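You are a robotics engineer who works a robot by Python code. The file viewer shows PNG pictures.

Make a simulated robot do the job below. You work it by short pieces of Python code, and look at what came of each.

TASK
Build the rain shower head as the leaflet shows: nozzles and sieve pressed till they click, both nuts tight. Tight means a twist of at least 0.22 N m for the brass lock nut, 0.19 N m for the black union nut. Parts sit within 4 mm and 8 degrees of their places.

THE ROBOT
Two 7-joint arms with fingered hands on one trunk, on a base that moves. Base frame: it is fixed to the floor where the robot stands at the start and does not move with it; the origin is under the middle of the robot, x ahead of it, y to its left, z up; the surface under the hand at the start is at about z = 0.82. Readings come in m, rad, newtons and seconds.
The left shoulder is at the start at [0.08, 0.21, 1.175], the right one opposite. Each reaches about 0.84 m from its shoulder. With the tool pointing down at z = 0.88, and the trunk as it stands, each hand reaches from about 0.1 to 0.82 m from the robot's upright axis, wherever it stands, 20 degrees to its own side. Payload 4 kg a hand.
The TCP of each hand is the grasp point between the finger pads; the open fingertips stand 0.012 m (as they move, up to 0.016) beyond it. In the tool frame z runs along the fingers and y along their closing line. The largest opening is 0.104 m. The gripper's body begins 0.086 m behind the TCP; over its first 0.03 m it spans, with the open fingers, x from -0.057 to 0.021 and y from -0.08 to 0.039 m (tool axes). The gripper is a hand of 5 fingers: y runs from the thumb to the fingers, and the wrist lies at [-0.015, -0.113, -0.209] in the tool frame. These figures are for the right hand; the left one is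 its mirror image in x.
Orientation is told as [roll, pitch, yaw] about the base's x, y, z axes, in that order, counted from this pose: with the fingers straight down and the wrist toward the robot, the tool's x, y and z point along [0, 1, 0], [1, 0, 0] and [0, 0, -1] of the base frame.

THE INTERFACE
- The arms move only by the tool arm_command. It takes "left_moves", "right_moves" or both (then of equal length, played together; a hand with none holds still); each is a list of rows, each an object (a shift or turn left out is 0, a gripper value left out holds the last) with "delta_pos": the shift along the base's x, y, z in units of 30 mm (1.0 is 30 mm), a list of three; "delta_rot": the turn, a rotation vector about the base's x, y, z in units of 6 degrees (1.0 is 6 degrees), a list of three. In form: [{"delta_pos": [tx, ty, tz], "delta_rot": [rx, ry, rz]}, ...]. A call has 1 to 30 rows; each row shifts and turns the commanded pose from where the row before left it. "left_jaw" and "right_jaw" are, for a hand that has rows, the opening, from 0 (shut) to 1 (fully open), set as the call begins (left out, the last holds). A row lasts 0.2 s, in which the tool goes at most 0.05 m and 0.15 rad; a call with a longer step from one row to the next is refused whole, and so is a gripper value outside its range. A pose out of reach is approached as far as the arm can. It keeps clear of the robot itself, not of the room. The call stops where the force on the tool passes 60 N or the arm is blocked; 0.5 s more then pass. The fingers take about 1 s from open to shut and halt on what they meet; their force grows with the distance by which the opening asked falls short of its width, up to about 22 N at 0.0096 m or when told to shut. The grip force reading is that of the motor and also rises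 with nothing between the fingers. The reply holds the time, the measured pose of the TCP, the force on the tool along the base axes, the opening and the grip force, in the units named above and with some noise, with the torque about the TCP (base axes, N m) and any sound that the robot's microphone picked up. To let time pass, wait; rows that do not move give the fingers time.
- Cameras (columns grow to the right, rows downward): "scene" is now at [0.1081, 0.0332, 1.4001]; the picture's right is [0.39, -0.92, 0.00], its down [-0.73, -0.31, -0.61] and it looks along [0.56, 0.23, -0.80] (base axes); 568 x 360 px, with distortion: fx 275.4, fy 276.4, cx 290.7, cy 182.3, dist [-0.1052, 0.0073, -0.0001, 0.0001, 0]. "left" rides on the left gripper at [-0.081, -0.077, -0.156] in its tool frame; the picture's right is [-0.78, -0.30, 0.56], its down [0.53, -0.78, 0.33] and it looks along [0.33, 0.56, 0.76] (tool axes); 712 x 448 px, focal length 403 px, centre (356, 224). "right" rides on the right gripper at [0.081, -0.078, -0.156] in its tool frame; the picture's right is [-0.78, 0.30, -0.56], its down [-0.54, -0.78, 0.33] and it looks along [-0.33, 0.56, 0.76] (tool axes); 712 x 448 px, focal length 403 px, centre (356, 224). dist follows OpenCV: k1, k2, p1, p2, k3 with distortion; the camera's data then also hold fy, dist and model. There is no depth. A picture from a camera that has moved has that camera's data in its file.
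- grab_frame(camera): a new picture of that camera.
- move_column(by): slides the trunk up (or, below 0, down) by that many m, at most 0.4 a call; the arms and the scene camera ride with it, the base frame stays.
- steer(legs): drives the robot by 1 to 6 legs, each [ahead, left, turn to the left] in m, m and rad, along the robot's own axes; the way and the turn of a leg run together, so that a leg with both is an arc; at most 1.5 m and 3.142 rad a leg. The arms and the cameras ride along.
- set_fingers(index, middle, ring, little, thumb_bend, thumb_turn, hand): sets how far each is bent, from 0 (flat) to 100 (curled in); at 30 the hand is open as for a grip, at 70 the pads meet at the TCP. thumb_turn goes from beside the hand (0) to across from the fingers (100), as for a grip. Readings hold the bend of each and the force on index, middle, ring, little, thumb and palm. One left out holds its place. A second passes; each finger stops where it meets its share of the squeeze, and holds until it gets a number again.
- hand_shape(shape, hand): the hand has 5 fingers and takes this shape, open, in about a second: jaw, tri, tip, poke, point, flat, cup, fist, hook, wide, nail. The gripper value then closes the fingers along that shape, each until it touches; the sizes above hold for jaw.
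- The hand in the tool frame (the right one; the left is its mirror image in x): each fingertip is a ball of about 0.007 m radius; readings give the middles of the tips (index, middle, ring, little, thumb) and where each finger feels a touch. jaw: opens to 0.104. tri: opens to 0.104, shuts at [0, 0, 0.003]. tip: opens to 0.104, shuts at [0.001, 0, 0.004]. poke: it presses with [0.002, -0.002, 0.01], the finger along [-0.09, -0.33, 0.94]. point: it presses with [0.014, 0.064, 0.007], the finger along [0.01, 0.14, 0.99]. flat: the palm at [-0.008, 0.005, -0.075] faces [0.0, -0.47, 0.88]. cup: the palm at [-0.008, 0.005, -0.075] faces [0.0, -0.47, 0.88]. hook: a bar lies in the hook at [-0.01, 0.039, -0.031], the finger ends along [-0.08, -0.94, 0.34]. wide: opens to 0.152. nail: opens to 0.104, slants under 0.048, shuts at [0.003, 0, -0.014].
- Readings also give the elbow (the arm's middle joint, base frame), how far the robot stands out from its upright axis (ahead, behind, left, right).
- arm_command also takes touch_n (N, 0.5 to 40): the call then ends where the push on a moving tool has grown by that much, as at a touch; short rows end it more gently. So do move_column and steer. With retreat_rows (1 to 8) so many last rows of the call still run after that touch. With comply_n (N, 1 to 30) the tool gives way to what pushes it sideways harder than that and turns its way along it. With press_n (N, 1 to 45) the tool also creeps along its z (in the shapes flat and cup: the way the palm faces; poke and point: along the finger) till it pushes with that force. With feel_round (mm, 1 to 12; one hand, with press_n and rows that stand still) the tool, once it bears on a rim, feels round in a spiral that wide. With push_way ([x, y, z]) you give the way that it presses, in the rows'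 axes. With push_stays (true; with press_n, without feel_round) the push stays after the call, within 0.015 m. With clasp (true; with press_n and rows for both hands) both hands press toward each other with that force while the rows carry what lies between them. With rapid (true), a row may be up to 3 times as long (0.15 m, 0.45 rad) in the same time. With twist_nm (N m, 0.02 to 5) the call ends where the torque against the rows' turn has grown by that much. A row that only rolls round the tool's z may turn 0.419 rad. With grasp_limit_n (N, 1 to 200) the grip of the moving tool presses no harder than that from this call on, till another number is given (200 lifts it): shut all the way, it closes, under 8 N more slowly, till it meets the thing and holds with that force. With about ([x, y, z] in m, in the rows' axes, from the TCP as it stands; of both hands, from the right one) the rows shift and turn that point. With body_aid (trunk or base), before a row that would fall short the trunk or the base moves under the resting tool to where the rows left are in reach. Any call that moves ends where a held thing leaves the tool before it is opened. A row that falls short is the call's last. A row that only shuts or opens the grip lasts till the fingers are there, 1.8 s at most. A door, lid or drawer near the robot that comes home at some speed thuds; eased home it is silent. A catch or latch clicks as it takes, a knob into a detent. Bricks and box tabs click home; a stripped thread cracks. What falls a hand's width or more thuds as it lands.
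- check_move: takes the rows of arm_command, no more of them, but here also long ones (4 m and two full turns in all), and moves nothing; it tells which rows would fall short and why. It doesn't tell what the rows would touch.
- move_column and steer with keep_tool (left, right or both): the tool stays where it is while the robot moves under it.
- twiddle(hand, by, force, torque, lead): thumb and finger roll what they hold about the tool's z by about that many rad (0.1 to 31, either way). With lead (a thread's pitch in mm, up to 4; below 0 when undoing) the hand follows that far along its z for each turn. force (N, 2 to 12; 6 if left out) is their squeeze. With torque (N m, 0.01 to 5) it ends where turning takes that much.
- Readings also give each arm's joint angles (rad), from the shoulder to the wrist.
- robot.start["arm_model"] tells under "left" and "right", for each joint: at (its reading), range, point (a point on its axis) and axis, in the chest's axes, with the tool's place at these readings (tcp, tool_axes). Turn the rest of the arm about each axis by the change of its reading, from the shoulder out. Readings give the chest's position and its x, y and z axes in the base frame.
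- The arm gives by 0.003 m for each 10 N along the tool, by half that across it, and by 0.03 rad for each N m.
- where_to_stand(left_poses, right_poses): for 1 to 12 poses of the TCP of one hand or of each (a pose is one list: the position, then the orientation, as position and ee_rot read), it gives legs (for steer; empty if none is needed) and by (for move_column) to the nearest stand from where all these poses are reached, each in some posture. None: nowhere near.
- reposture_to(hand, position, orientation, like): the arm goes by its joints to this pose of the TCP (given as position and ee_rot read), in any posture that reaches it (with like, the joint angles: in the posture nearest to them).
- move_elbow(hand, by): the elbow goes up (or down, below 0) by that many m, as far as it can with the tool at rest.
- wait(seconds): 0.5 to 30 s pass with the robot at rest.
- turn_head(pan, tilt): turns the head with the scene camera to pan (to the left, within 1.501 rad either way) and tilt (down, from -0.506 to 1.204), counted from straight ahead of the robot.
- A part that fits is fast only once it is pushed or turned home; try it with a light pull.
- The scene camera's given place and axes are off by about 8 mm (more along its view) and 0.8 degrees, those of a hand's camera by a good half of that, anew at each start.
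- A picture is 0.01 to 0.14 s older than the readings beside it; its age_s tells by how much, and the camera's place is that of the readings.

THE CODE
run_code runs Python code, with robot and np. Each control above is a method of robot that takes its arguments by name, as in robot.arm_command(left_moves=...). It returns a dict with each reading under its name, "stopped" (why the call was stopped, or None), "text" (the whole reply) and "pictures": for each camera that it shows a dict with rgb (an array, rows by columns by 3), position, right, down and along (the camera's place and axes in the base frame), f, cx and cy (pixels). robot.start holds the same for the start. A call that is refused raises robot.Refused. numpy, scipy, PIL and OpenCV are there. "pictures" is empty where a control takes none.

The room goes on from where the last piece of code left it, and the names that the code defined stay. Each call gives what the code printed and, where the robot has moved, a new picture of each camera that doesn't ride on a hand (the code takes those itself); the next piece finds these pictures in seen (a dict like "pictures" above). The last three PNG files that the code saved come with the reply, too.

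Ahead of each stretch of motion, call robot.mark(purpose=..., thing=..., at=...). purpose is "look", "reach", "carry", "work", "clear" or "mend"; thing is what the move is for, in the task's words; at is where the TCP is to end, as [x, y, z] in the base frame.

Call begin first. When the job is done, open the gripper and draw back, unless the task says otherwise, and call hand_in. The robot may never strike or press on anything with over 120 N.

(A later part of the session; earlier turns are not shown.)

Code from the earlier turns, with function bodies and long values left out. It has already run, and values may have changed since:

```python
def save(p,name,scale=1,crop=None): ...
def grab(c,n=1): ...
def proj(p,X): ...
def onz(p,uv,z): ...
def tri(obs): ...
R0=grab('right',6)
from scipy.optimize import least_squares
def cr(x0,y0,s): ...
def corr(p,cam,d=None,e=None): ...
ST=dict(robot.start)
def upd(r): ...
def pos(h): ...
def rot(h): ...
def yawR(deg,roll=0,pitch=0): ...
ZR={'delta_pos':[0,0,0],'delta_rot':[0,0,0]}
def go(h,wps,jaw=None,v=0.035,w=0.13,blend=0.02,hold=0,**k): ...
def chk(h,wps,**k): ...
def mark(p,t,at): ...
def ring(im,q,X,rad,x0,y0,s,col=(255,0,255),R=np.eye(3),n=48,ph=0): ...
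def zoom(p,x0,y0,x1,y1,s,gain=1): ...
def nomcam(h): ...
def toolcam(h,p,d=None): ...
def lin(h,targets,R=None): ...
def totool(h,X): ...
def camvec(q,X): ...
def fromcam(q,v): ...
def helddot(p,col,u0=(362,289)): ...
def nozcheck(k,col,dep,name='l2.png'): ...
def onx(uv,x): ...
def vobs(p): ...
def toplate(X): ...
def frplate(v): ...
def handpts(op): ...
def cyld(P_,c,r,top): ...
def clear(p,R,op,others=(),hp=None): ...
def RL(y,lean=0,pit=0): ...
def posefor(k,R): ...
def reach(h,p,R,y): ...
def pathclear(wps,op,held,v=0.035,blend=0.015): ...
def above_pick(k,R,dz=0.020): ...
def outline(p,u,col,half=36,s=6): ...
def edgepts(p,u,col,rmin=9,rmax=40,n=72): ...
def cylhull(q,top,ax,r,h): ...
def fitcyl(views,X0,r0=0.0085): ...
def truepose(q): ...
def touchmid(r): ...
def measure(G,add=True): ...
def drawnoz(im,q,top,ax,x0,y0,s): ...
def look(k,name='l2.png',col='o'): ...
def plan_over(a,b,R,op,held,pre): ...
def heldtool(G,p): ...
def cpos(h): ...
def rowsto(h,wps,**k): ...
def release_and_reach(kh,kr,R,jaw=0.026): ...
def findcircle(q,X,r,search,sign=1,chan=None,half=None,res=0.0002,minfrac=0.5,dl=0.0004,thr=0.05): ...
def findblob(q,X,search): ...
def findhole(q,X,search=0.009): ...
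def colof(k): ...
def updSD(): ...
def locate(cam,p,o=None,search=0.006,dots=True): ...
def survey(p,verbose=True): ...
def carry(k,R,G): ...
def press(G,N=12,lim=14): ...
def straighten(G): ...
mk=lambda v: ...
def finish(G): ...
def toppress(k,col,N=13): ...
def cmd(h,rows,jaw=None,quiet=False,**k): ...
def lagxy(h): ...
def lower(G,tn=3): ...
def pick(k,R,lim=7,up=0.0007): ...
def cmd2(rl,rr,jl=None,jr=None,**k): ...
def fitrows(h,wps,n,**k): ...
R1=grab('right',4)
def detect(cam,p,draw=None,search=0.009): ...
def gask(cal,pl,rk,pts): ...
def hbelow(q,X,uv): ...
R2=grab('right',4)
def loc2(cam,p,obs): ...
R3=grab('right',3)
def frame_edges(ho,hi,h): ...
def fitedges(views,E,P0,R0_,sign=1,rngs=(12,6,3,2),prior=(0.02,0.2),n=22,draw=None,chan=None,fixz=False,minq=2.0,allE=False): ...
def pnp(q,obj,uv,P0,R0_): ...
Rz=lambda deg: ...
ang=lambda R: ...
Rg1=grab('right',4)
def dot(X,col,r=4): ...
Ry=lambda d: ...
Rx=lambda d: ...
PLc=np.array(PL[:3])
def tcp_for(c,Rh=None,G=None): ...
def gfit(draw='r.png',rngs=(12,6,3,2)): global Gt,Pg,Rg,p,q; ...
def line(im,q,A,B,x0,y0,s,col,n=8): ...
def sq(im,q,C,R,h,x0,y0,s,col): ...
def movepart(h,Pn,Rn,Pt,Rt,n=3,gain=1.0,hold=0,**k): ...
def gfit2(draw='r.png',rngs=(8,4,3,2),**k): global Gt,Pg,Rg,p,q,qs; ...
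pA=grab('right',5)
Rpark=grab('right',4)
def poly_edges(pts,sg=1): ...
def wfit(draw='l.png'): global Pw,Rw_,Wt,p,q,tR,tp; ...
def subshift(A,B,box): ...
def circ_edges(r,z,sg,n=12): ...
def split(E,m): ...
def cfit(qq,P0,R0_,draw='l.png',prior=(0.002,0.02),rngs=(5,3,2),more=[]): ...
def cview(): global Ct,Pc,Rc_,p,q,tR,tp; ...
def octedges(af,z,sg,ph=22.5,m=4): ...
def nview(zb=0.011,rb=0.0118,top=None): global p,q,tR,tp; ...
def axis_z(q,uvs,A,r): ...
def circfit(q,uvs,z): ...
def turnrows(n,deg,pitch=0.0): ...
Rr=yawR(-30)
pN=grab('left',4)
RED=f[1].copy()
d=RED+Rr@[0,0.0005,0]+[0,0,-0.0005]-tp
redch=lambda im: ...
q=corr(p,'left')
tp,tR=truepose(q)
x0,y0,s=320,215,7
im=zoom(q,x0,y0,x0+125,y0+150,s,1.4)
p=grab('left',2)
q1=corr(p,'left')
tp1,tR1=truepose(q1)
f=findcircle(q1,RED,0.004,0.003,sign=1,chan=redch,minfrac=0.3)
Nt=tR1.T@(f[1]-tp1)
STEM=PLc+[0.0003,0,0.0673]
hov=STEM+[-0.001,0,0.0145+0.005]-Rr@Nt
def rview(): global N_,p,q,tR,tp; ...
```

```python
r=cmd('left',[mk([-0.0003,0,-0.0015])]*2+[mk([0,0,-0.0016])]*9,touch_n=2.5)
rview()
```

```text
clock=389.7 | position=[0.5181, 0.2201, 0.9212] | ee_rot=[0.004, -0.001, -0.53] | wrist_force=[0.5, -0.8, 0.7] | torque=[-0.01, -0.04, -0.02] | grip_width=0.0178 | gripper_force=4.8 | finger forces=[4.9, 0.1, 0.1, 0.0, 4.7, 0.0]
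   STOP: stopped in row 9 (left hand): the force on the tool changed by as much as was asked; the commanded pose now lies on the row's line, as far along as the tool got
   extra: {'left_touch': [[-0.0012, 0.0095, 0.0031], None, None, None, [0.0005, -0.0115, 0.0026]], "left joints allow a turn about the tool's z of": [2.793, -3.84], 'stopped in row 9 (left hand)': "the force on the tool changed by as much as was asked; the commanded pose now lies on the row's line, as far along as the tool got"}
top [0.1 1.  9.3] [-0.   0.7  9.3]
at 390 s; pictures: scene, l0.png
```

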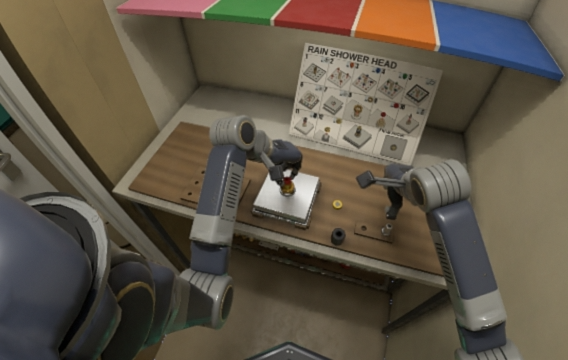

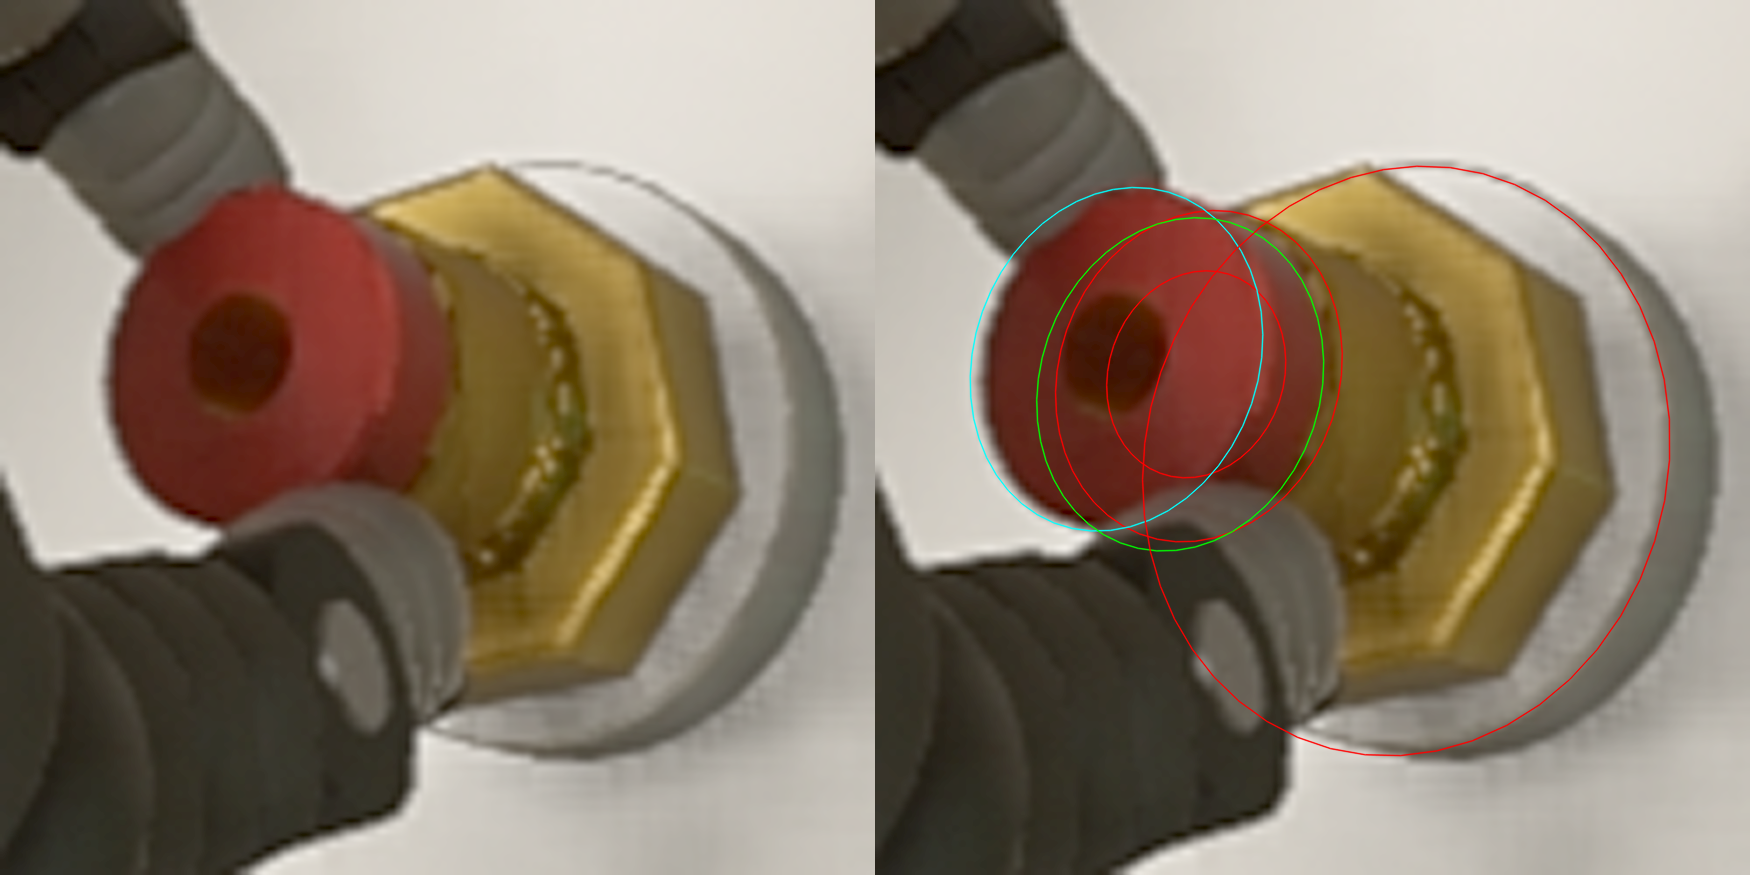

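```python
mark('clear','red insert',pos('left')+[0,0,0.03])
r=cmd('left',[ZR]*3+[mk([0,0,z]) for z in (0.004,0.01,0.014)],jaw=0.034)
rview(); qRed=q; save(p,'l.png',2)
JT=np.array([0.5102,-0.0621,0.881])
ims=[]
VJ=[corr(x,'right') for x in (R3,R2,Rg1,Rpark)]+[corr(R1,'right'),corr(R0,'right')]
for qq in VJ:
    u=proj(qq,JT-[0,0,0.02]); x0,y0=int(np.clip(u[0]-60,0,592)),int(np.clip(u[1]-55,0,338)); print(x0,y0,u); ims.append(zoom(qq,x0,y0,x0+120,y0+110,5,1.6))
save(np.vstack([np.hstack(ims[:3]),np.hstack(ims[3:])]),'r.png')
```

```text
clock=392.7 | position=[0.5142, 0.2181, 0.9475] | ee_rot=[0.004, 0.001, -0.53] | wrist_force=[0.6, -0.5, -0.6] | torque=[-0.01, 0.0, 0.0] | grip_width=0.0351 | gripper_force=0.1 | finger forces=[0.0, 0.0, 0.0, 0.0, 0.1, 0.0]
   extra: {"left joints allow a turn about the tool's z of": [2.793, -3.84]}
top [-2.4 -1.2 34.3] None
116 305 [176.3758 360.927 ]
96 324 [156.8005 379.5239]
81 318 [141.9224 373.6905]
241 311 [301.0156 366.2662]
76 293 [136.5092 348.686 ]
196 338 [256.0567 470.7467]
at 393 s; pictures: scene, l0.png, l.png, r.png
```

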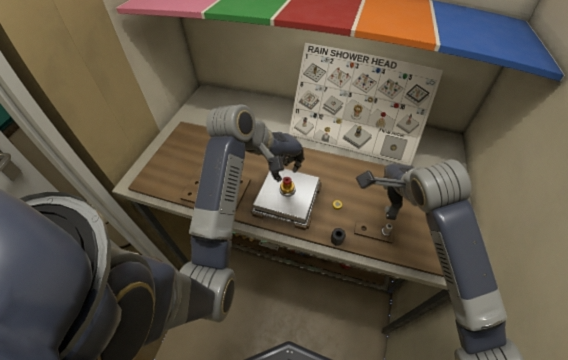

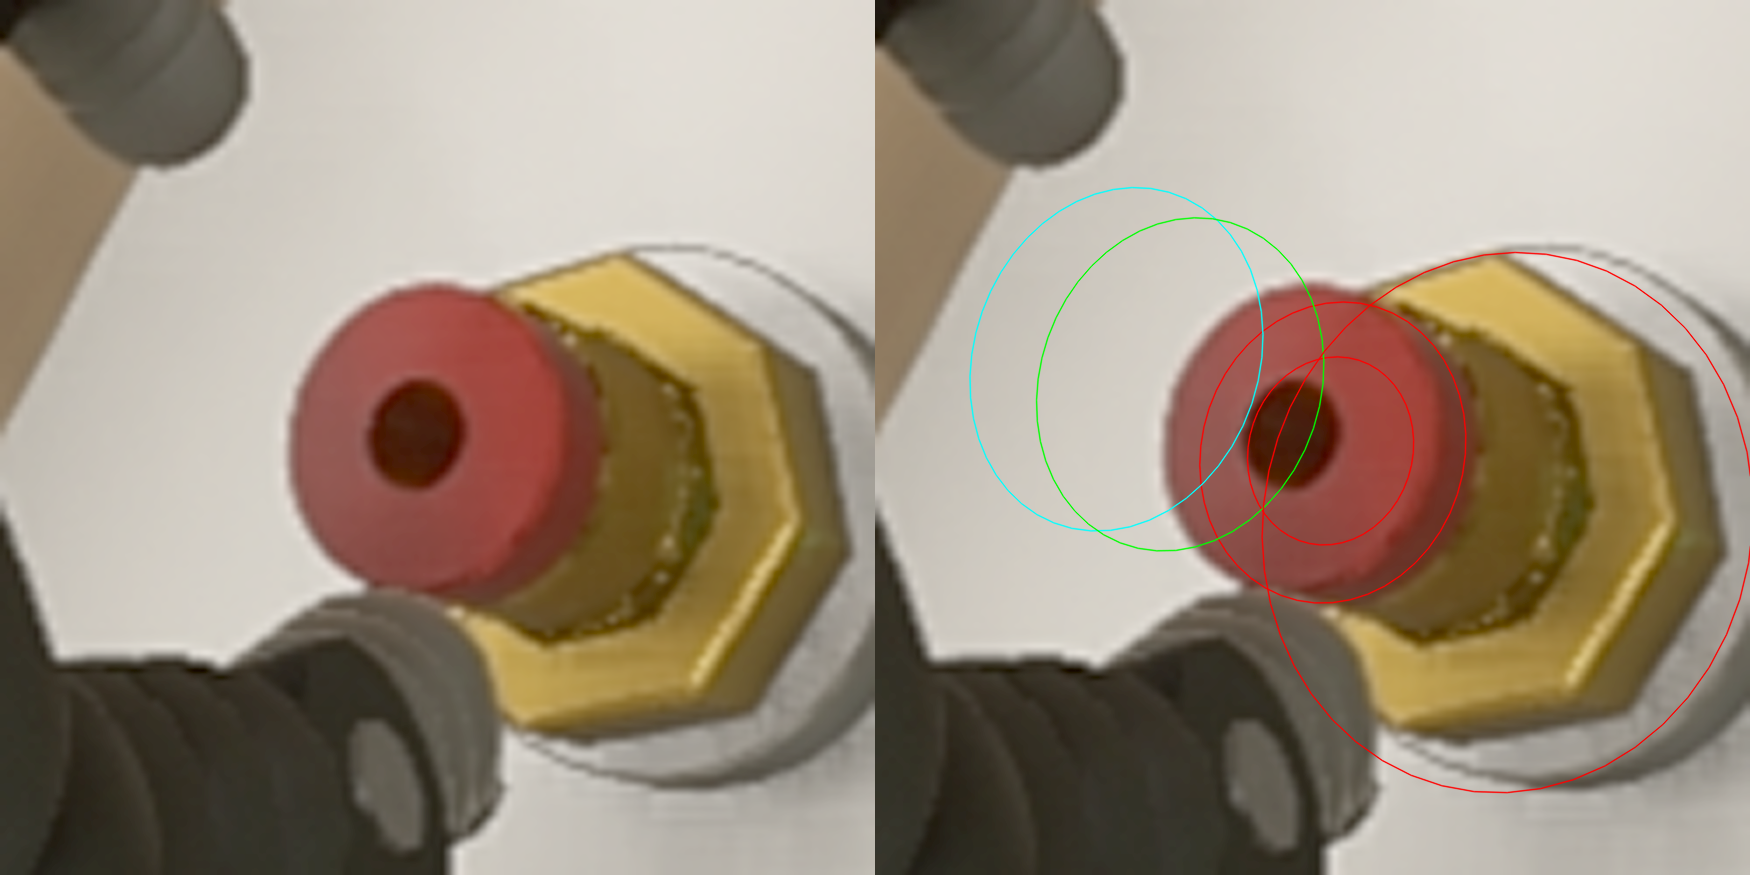

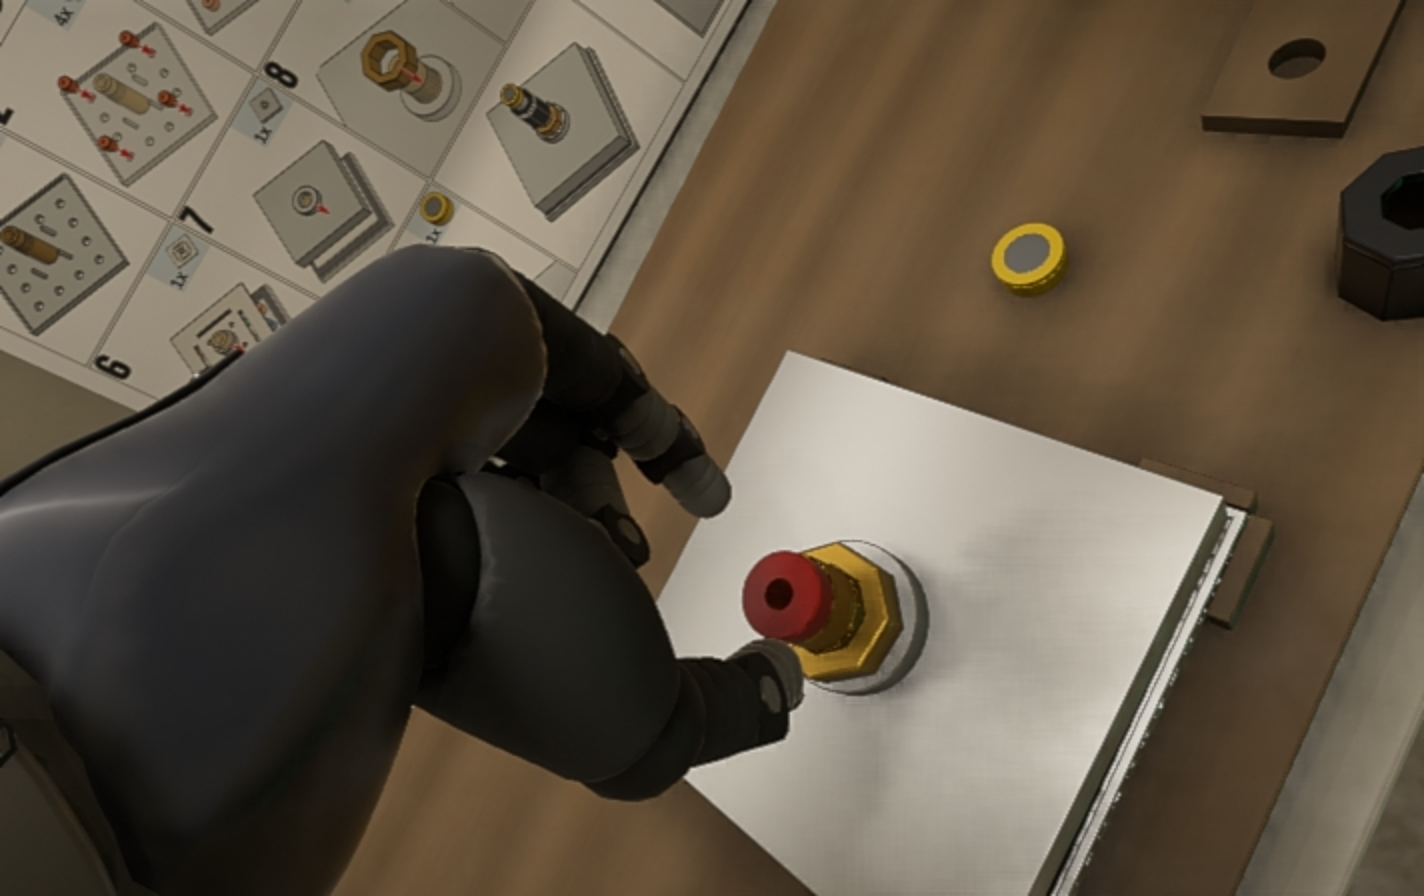

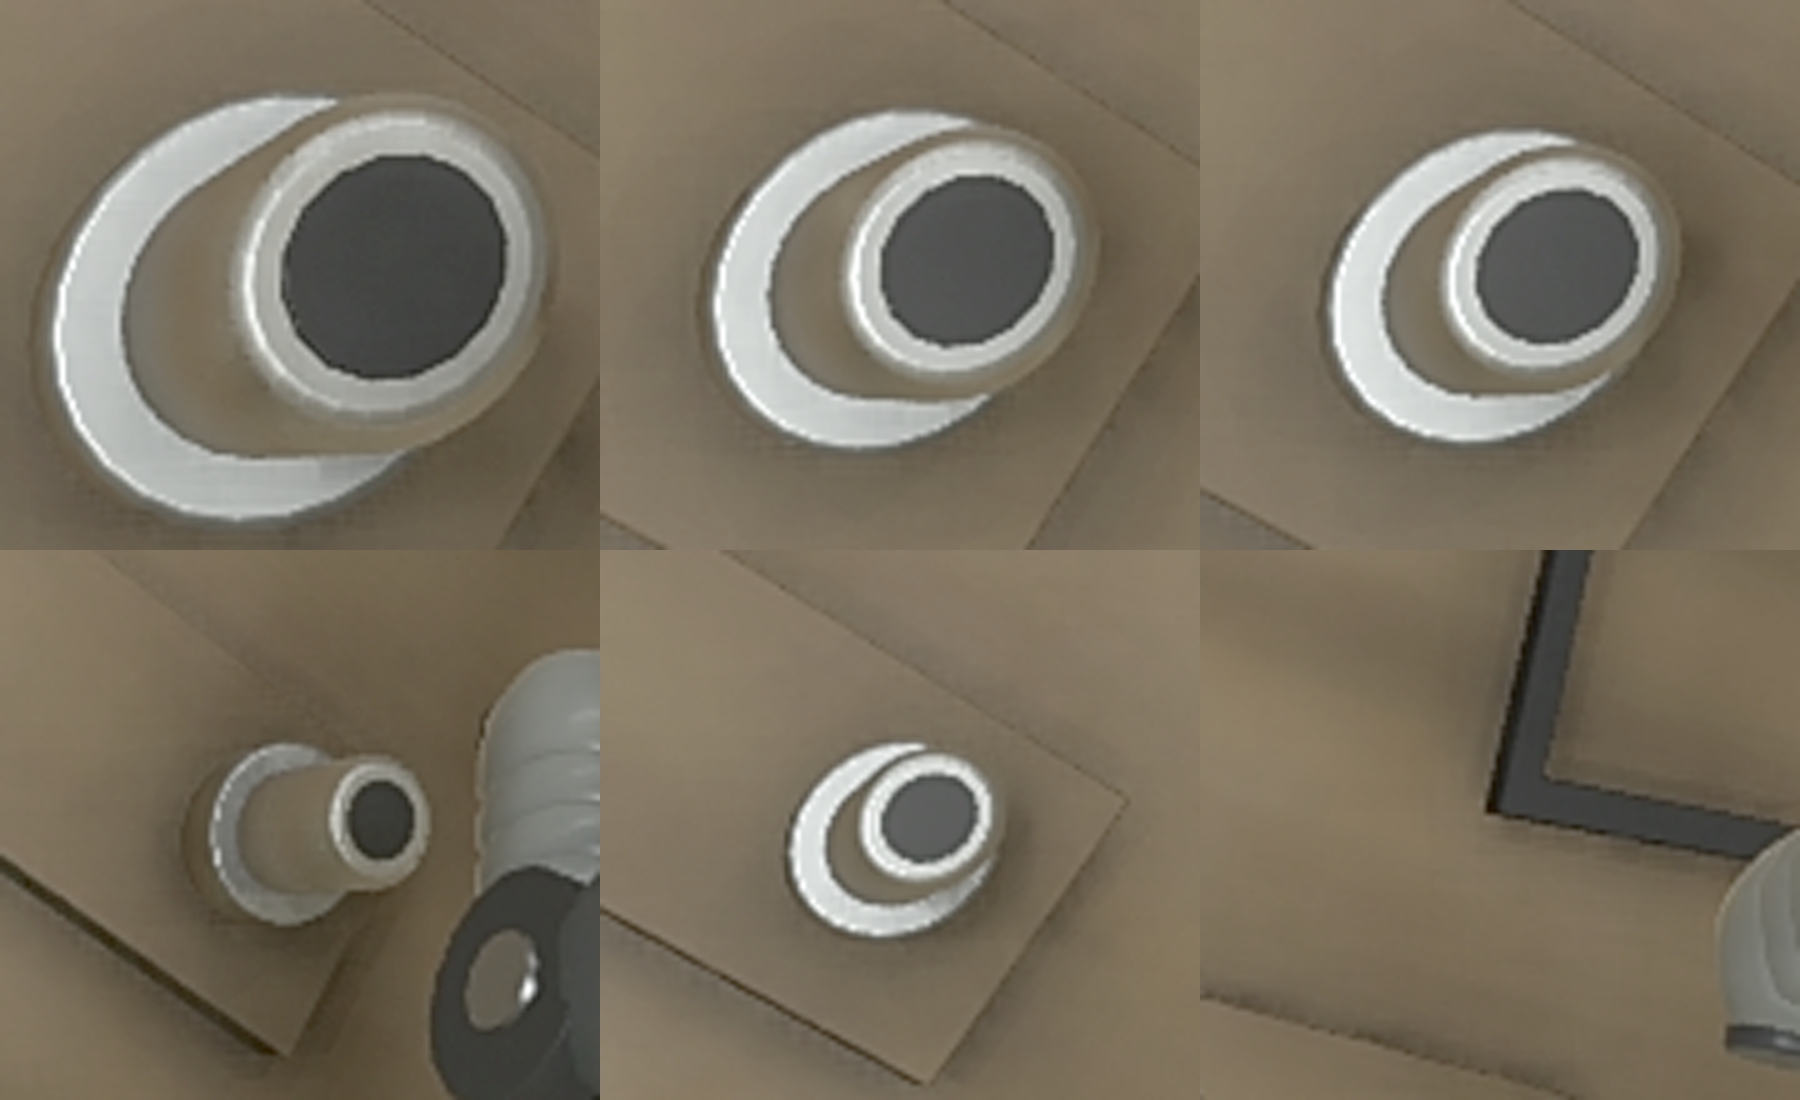

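```python
offs=[(116,305),(96,324),(81,318),(241,311),(76,293)]
dots=[(394,267),(967-600,260),(1558-1200,267),(381,819-550),(930-600,819-550)]
X,e=tri([(VJ[i],cr(*offs[i],5)(*dots[i])) for i in range(5)]); print('dot',X,e); JD=X
c=cr(116,305,5); qq=VJ[0]
def rz_fit(items,A):
    def f(e): return np.concatenate([np.linalg.norm((onz(qq,np.array(uv),e[0])-Aq)[:,:2],axis=1)-e[1] for qq,uv,Aq in items])
    s=least_squares(f,[0.86,0.01],x_scale=1e-3); return np.round(s.x,4),np.round(np.abs(s.fun).max()*1e3,2)
A0=onz(VJ[0],c(394,267),JD[2]); c3=cr(241,311,5); A3=onz(VJ[3],c3(381,269),JD[2])
print('flange top',rz_fit([(VJ[0],[c(*u) for u in[(290,92),(130,175),(52,330),(110,470),(240,521),(370,475)]],A0),(VJ[3],[c3(u,v-550) for u,v in[(290,743),(212,835),(285,925)]],A3)],JD))
print('tube base',rz_fit([(VJ[0],[c(*u) for u in[(190,192),(123,320),(165,425),(240,457)]],A0),(VJ[3],[c3(u,v-550) for u,v in[(238,835),(262,782),(265,885)]],A3)],JD))
print('top',rz_fit([(VJ[0],[c(*u) for u in[(400,110),(240,290),(380,420),(540,250)]],A0),(VJ[3],[c3(u,v-550) for u,v in[(375,760),(333,822),(380,882),(428,820)]],A3)],JD))
print('flange base',rz_fit([(VJ[0],[c(*u) for u in[(33,350)]],A0),(VJ[3],[c3(u,v-550) for u,v in[(183,835),(205,778),(200,885)]],A3)],JD))
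save(np.hstack([zoom(Rpark,470,20,590,115,8,1.2),zoom(pA,485,15,605,110,8,1.2)]),'r.png')
save(np.hstack([zoom(R0,40,0,230,130,5,1.2),zoom(qRed,235,0,335,130,5,1.2)]),'l.png')
```

```text
dot [ 0.5099 -0.0623  0.8822] [array([ 1.9, -2.8]), array([0. , 2.2]), array([-0.9,  0.4]), array([-0.3,  0.4]), array([ 0.1, -0.7])]
flange top (array([0.8567, 0.011 ]), np.float64(0.75))
tube base (array([0.8573, 0.0076]), np.float64(0.18))
top (array([0.8823, 0.0067]), np.float64(0.6))
flange base (array([0.8467, 0.0106]), np.float64(0.39))
at 393 s; pictures: r.png, l.png
```

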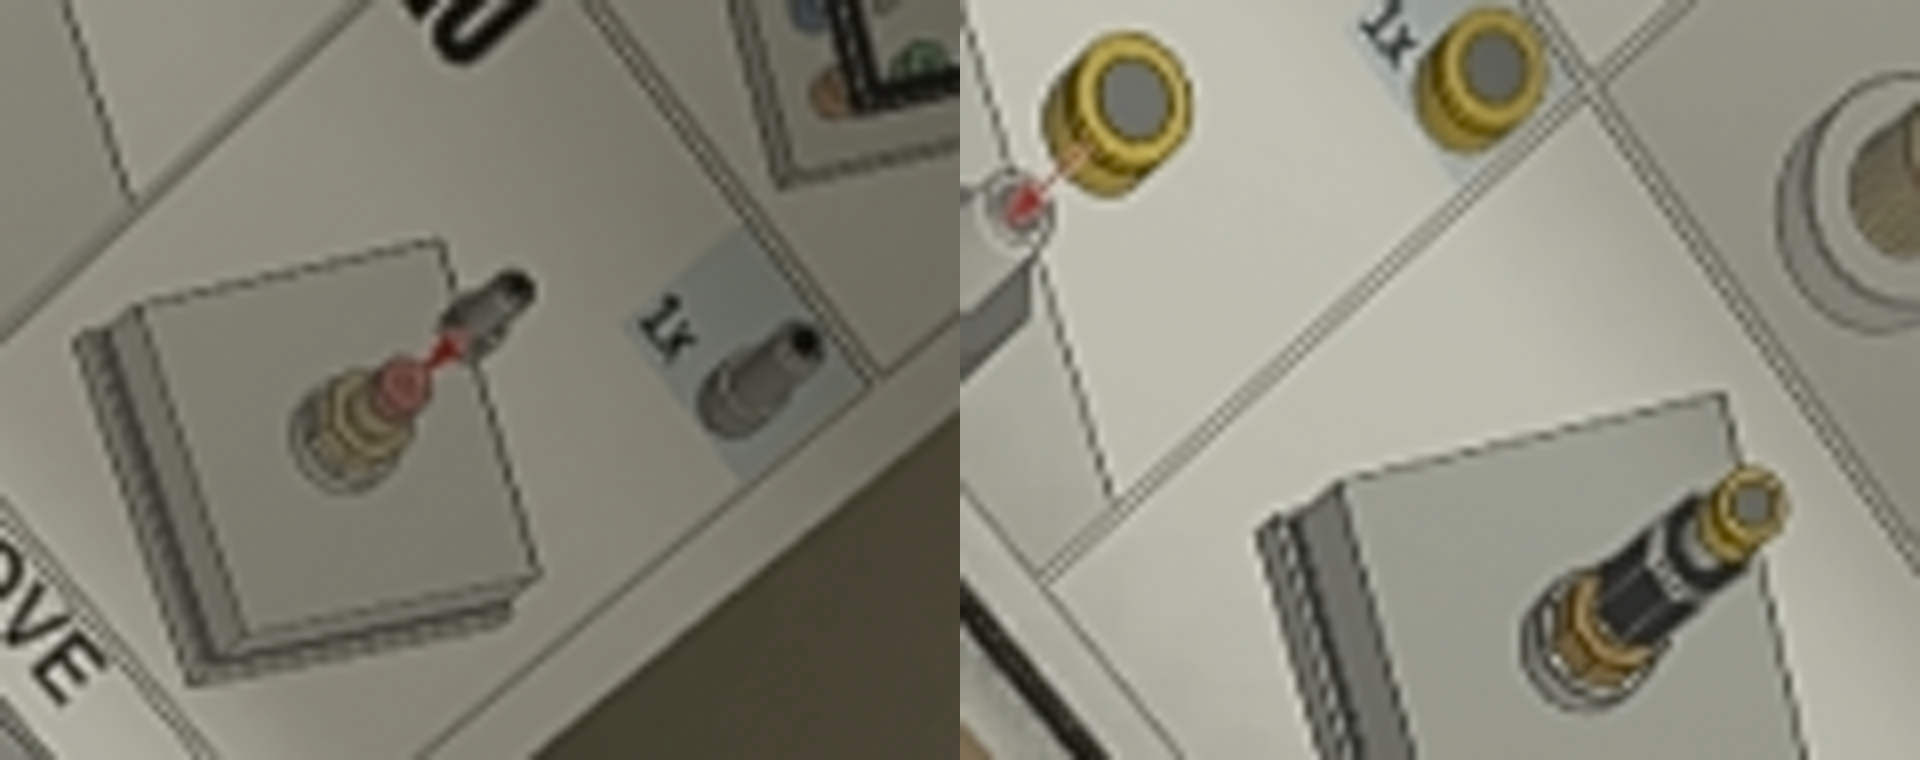

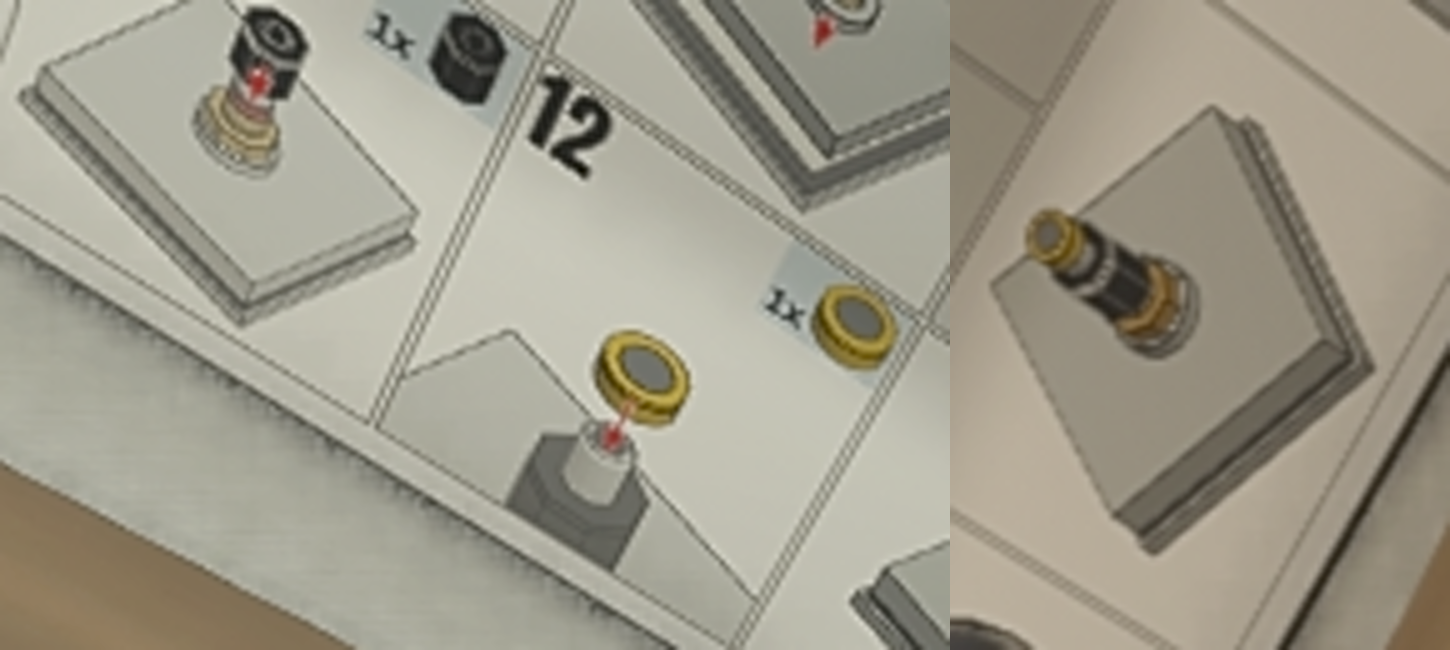

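```python
JD=np.array([0.5099,-0.0623,0.8820])
mark('reach','joint',JD-[0,0,0.008])
r=upd(robot.hand_shape(shape='tip',hand='right'))
wl=[(np.array([0.53,0.385,0.975]),yawR(-72))]; chk('left',wl)
wr=[(JD+[0,0.002,0.04],yawR(15)),(JD+[0,0,0.02],yawR(15))]
rl=fitrows('left',wl,9); rr=fitrows('right',wr,9)
r=cmd2(rl,rr,jr=0.03)
p=grab('right',3); q=corr(p,'right'); q['hand']='right'; tp,tR=truepose(q)
f=findcircle(q,JD,0.005,0.003,sign=1,minfrac=0.3); print(f,tR.T@(f[1]-tp)); print(ST['right_fingertips'])
save(zoom(q,250,200,450,400,5,1.5),'r.png'); pO=grab('left',4); save(pO,'l.png',2)
```

```text
every row is in reach
left fingertips at the last pose, as now bent (base frame): [[0.537, 0.363, 0.971], [0.537, 0.392, 1.022], [0.551, 0.4, 1.03], [0.561, 0.404, 1.037], [0.522, 0.409, 0.972]]
left [0.5292, 0.3848, 0.9726] [-0.005, -0.004, -1.258] [-0.1, 0.1, 0.2] lag [0.6 0.1 1.7]
right [0.5105, -0.0612, 0.9011] [0.001, 0.003, 0.266] [0.4, 0.8, -0.5] lag [-0.4 -0.8  0.6]
(array([339.9836, 301.718 ]), array([ 0.5076, -0.062 ,  0.882 ]), np.float64(0.9583333333333334)) [ 0.0001 -0.0031  0.0187]
[[-0.0002, 0.0221, 0.0036], [-0.0073, -0.0037, -0.047], [-0.0252, -0.0069, -0.0557], [-0.0371, -0.0083, -0.0611], [0.0, -0.0221, 0.0036]]
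at 399 s; pictures: scene, r.png, l.png
```

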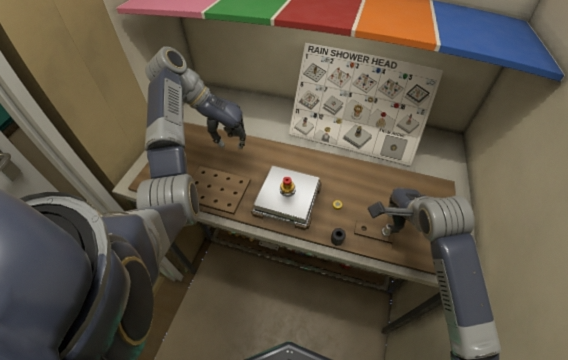

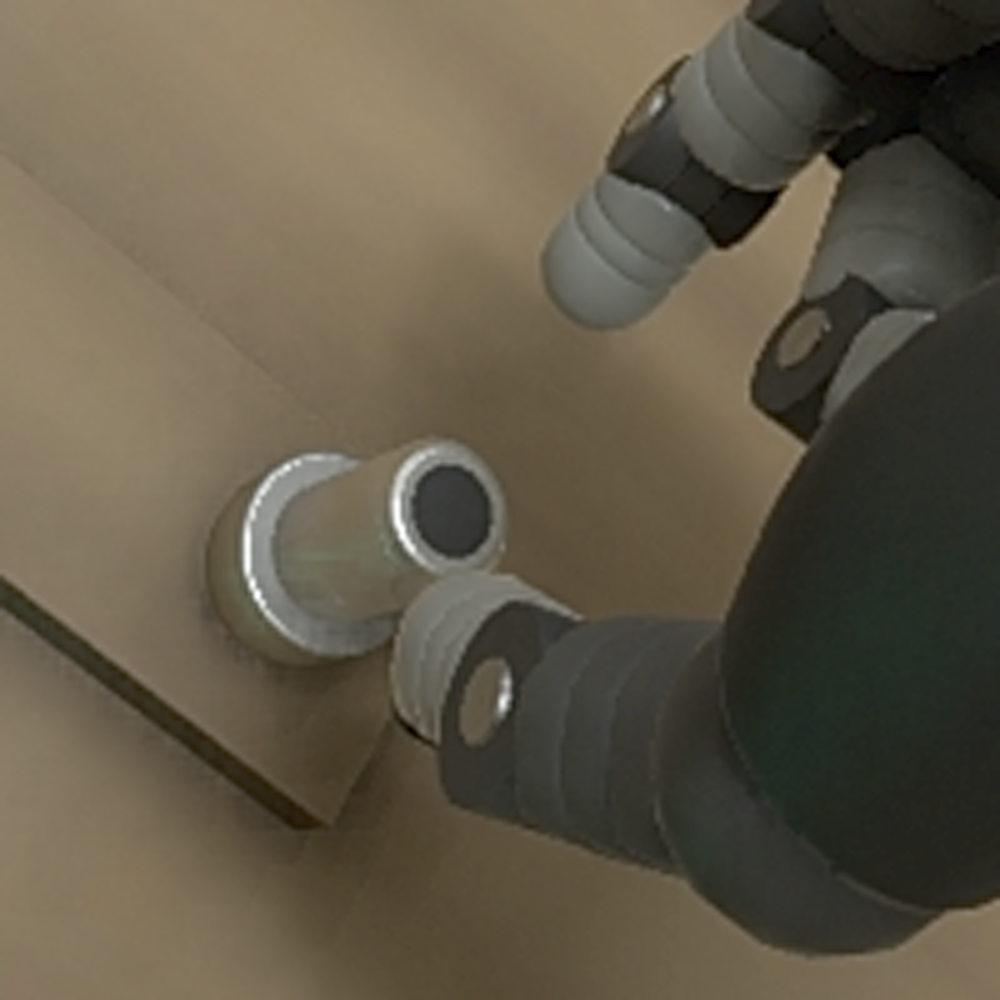

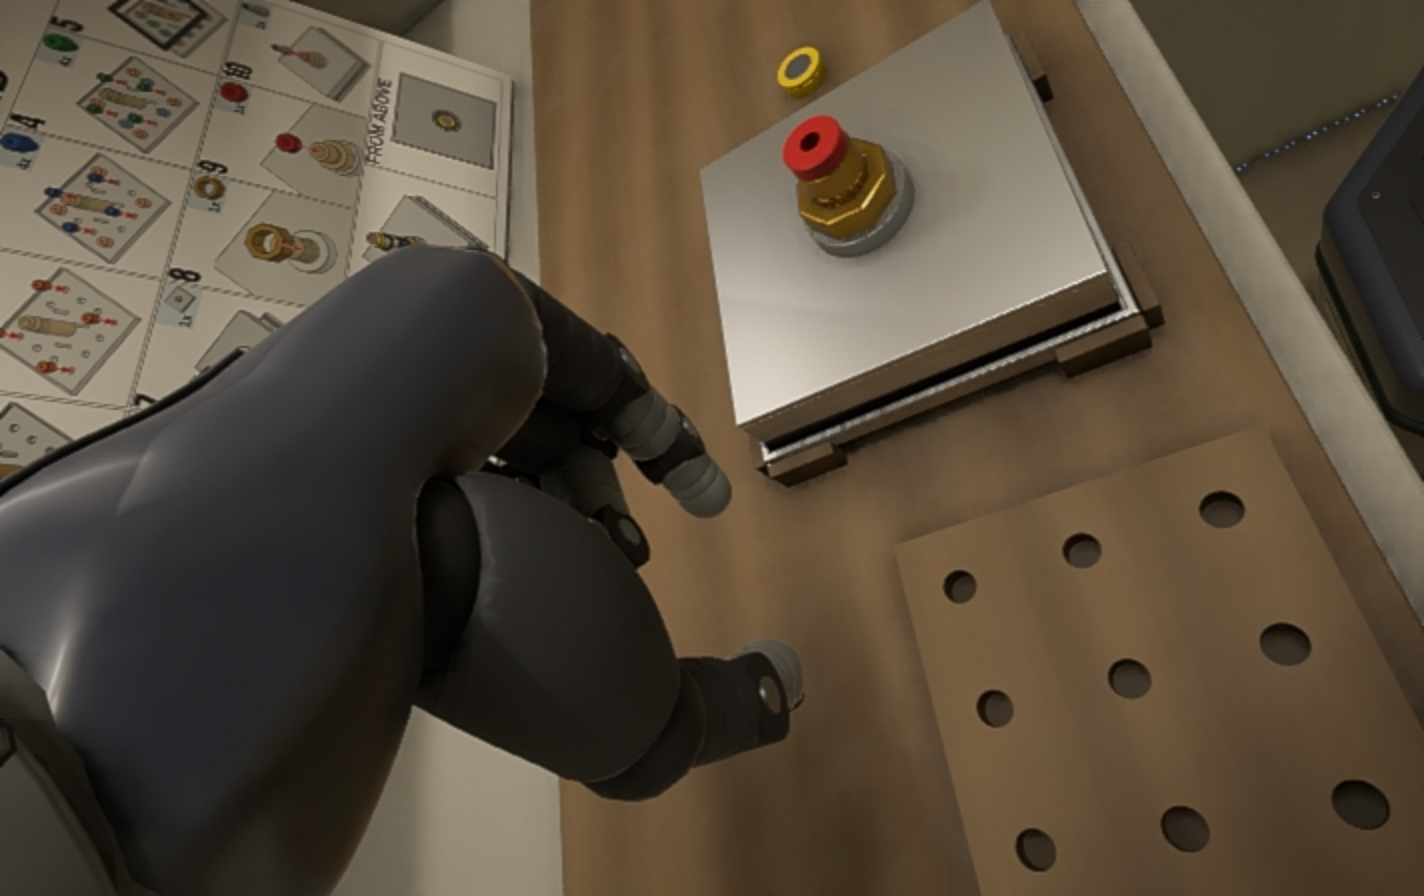

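```python
d=np.array([f[1][0],f[1][1],0.8725])+tR@[0,0.0008,0]-tp; print(d)
r=cmd('right',[mk(d*k) for k in(0.25,0.35,0.28,0.12)],jaw=0.026)
p=grab('right',3); q2=corr(p,'right'); q2['hand']='right'; tp2,tR2=truepose(q2)
f2=findcircle(q2,f[1],0.005,0.004,sign=1,minfrac=0.3); print(f2,tR2.T@(f2[1]-tp2)); print(ST['right_fingertips'])
print(tri([(q,f[0]),(q2,f2[0])]))
save(zoom(q2,250,200,450,400,5,1.5),'r.png')
```

```text
[-0.0023 -0.0005 -0.0282]
clock=400.0 | position=[0.509, -0.0605, 0.8734] | ee_rot=[0.002, 0.004, 0.267] | wrist_force=[0.2, 0.3, -0.2] | torque=[-0.01, 0.0, -0.01] | grip_width=0.0231 | gripper_force=0.0 | finger forces=[0.0, 0.0, 0.0, 0.0, 0.1, 0.1]
   extra: {"right joints allow a turn about the tool's z of": [2.793, -3.142]}
(array([375.083 , 287.0688]), array([ 0.5086, -0.0612,  0.882 ]), np.float64(1.0)) [-0.0008 -0.0009 -0.0095]
[[0.0, 0.0203, 0.0035], [-0.0073, -0.0037, -0.047], [-0.0252, -0.0069, -0.0557], [-0.0362, -0.0075, -0.062], [0.0002, -0.0203, 0.0037]]
(array([ 0.5052, -0.0599,  0.8866]), [array([-0.5, -1.1]), array([0.6, 1.2])])
at 400 s; pictures: scene, r.png
```

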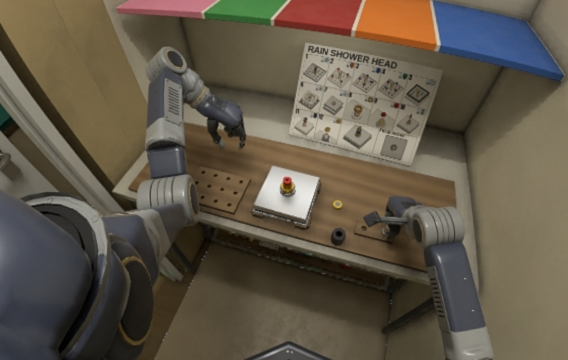

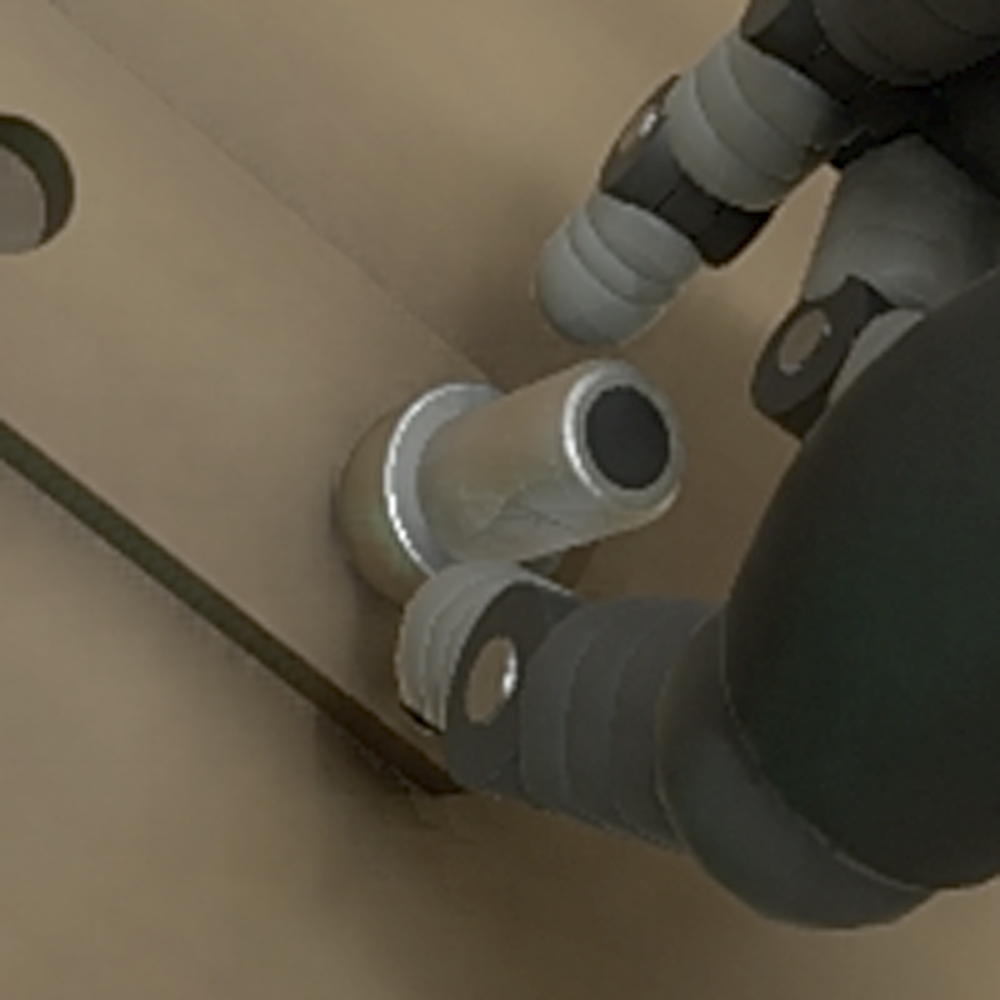

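```python
r=cmd('right',[mk(rot('right')@[-0.0005,0,0])]+[ZR]*3,jaw=0.0,grasp_limit_n=6)
p=grab('right',3); q1=corr(p,'right'); q1['hand']='right'; print(ST['right_fingertips'])
mark('carry','joint',PLc+[0,0,0.103])
r=cmd('right',[mk([0,0,z]) for z in (0.002,0.004,0.006,0.008,0.008,0.005)])
p=grab('right',3); q=corr(p,'right'); q['hand']='right'
save(np.hstack([zoom(q1,290,240,410,370,7,1.5),zoom(q,290,240,410,370,7,1.5)]),'r.png')
sc=grab('scene',6); save(zoom(sc,350,195,415,250,14,1.3),'s.png')
```

```text
clock=401.9 | position=[0.5087, -0.0606, 0.8737] | ee_rot=[0.0, 0.004, 0.265] | wrist_force=[-0.4, -0.1, 1.3] | torque=[0.02, -0.01, -0.03] | grip_width=0.0068 | gripper_force=5.9 | finger forces=[7.2, 0.0, 0.1, 0.1, 7.1, 0.0]
   extra: {'left_mean force': [-0.33, 0.16, 0.14], 'right_mean force': [-0.23, 0.16, 0.91], 'right_touch': [[0.0013, 0.0072, 0.0054], None, None, None, [-0.0003, -0.0076, 0.0017]], "right joints allow a turn about the tool's z of": [2.793, -2.967]}
[[0.0007, 0.0119, 0.0054], [-0.008, -0.0031, -0.056], [-0.0252, -0.0062, -0.064], [-0.0368, -0.0069, -0.0692], [-0.0004, -0.0141, 0.0027]]
clock=403.4 | position=[0.5082, -0.0615, 0.907] | ee_rot=[0.0, 0.004, 0.265] | wrist_force=[-0.2, 0.3, -0.9] | torque=[0.0, -0.03, 0.02] | grip_width=0.0068 | gripper_force=5.8 | finger forces=[7.0, 0.0, 0.1, 0.0, 6.8, 0.0]
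   extra: {'right_touch': [[0.0003, 0.0069, 0.0053], None, None, None, [0.0006, -0.008, 0.0036]], "right joints allow a turn about the tool's z of": [2.967, -3.142]}
at 403 s; pictures: scene, r.png, s.png
```

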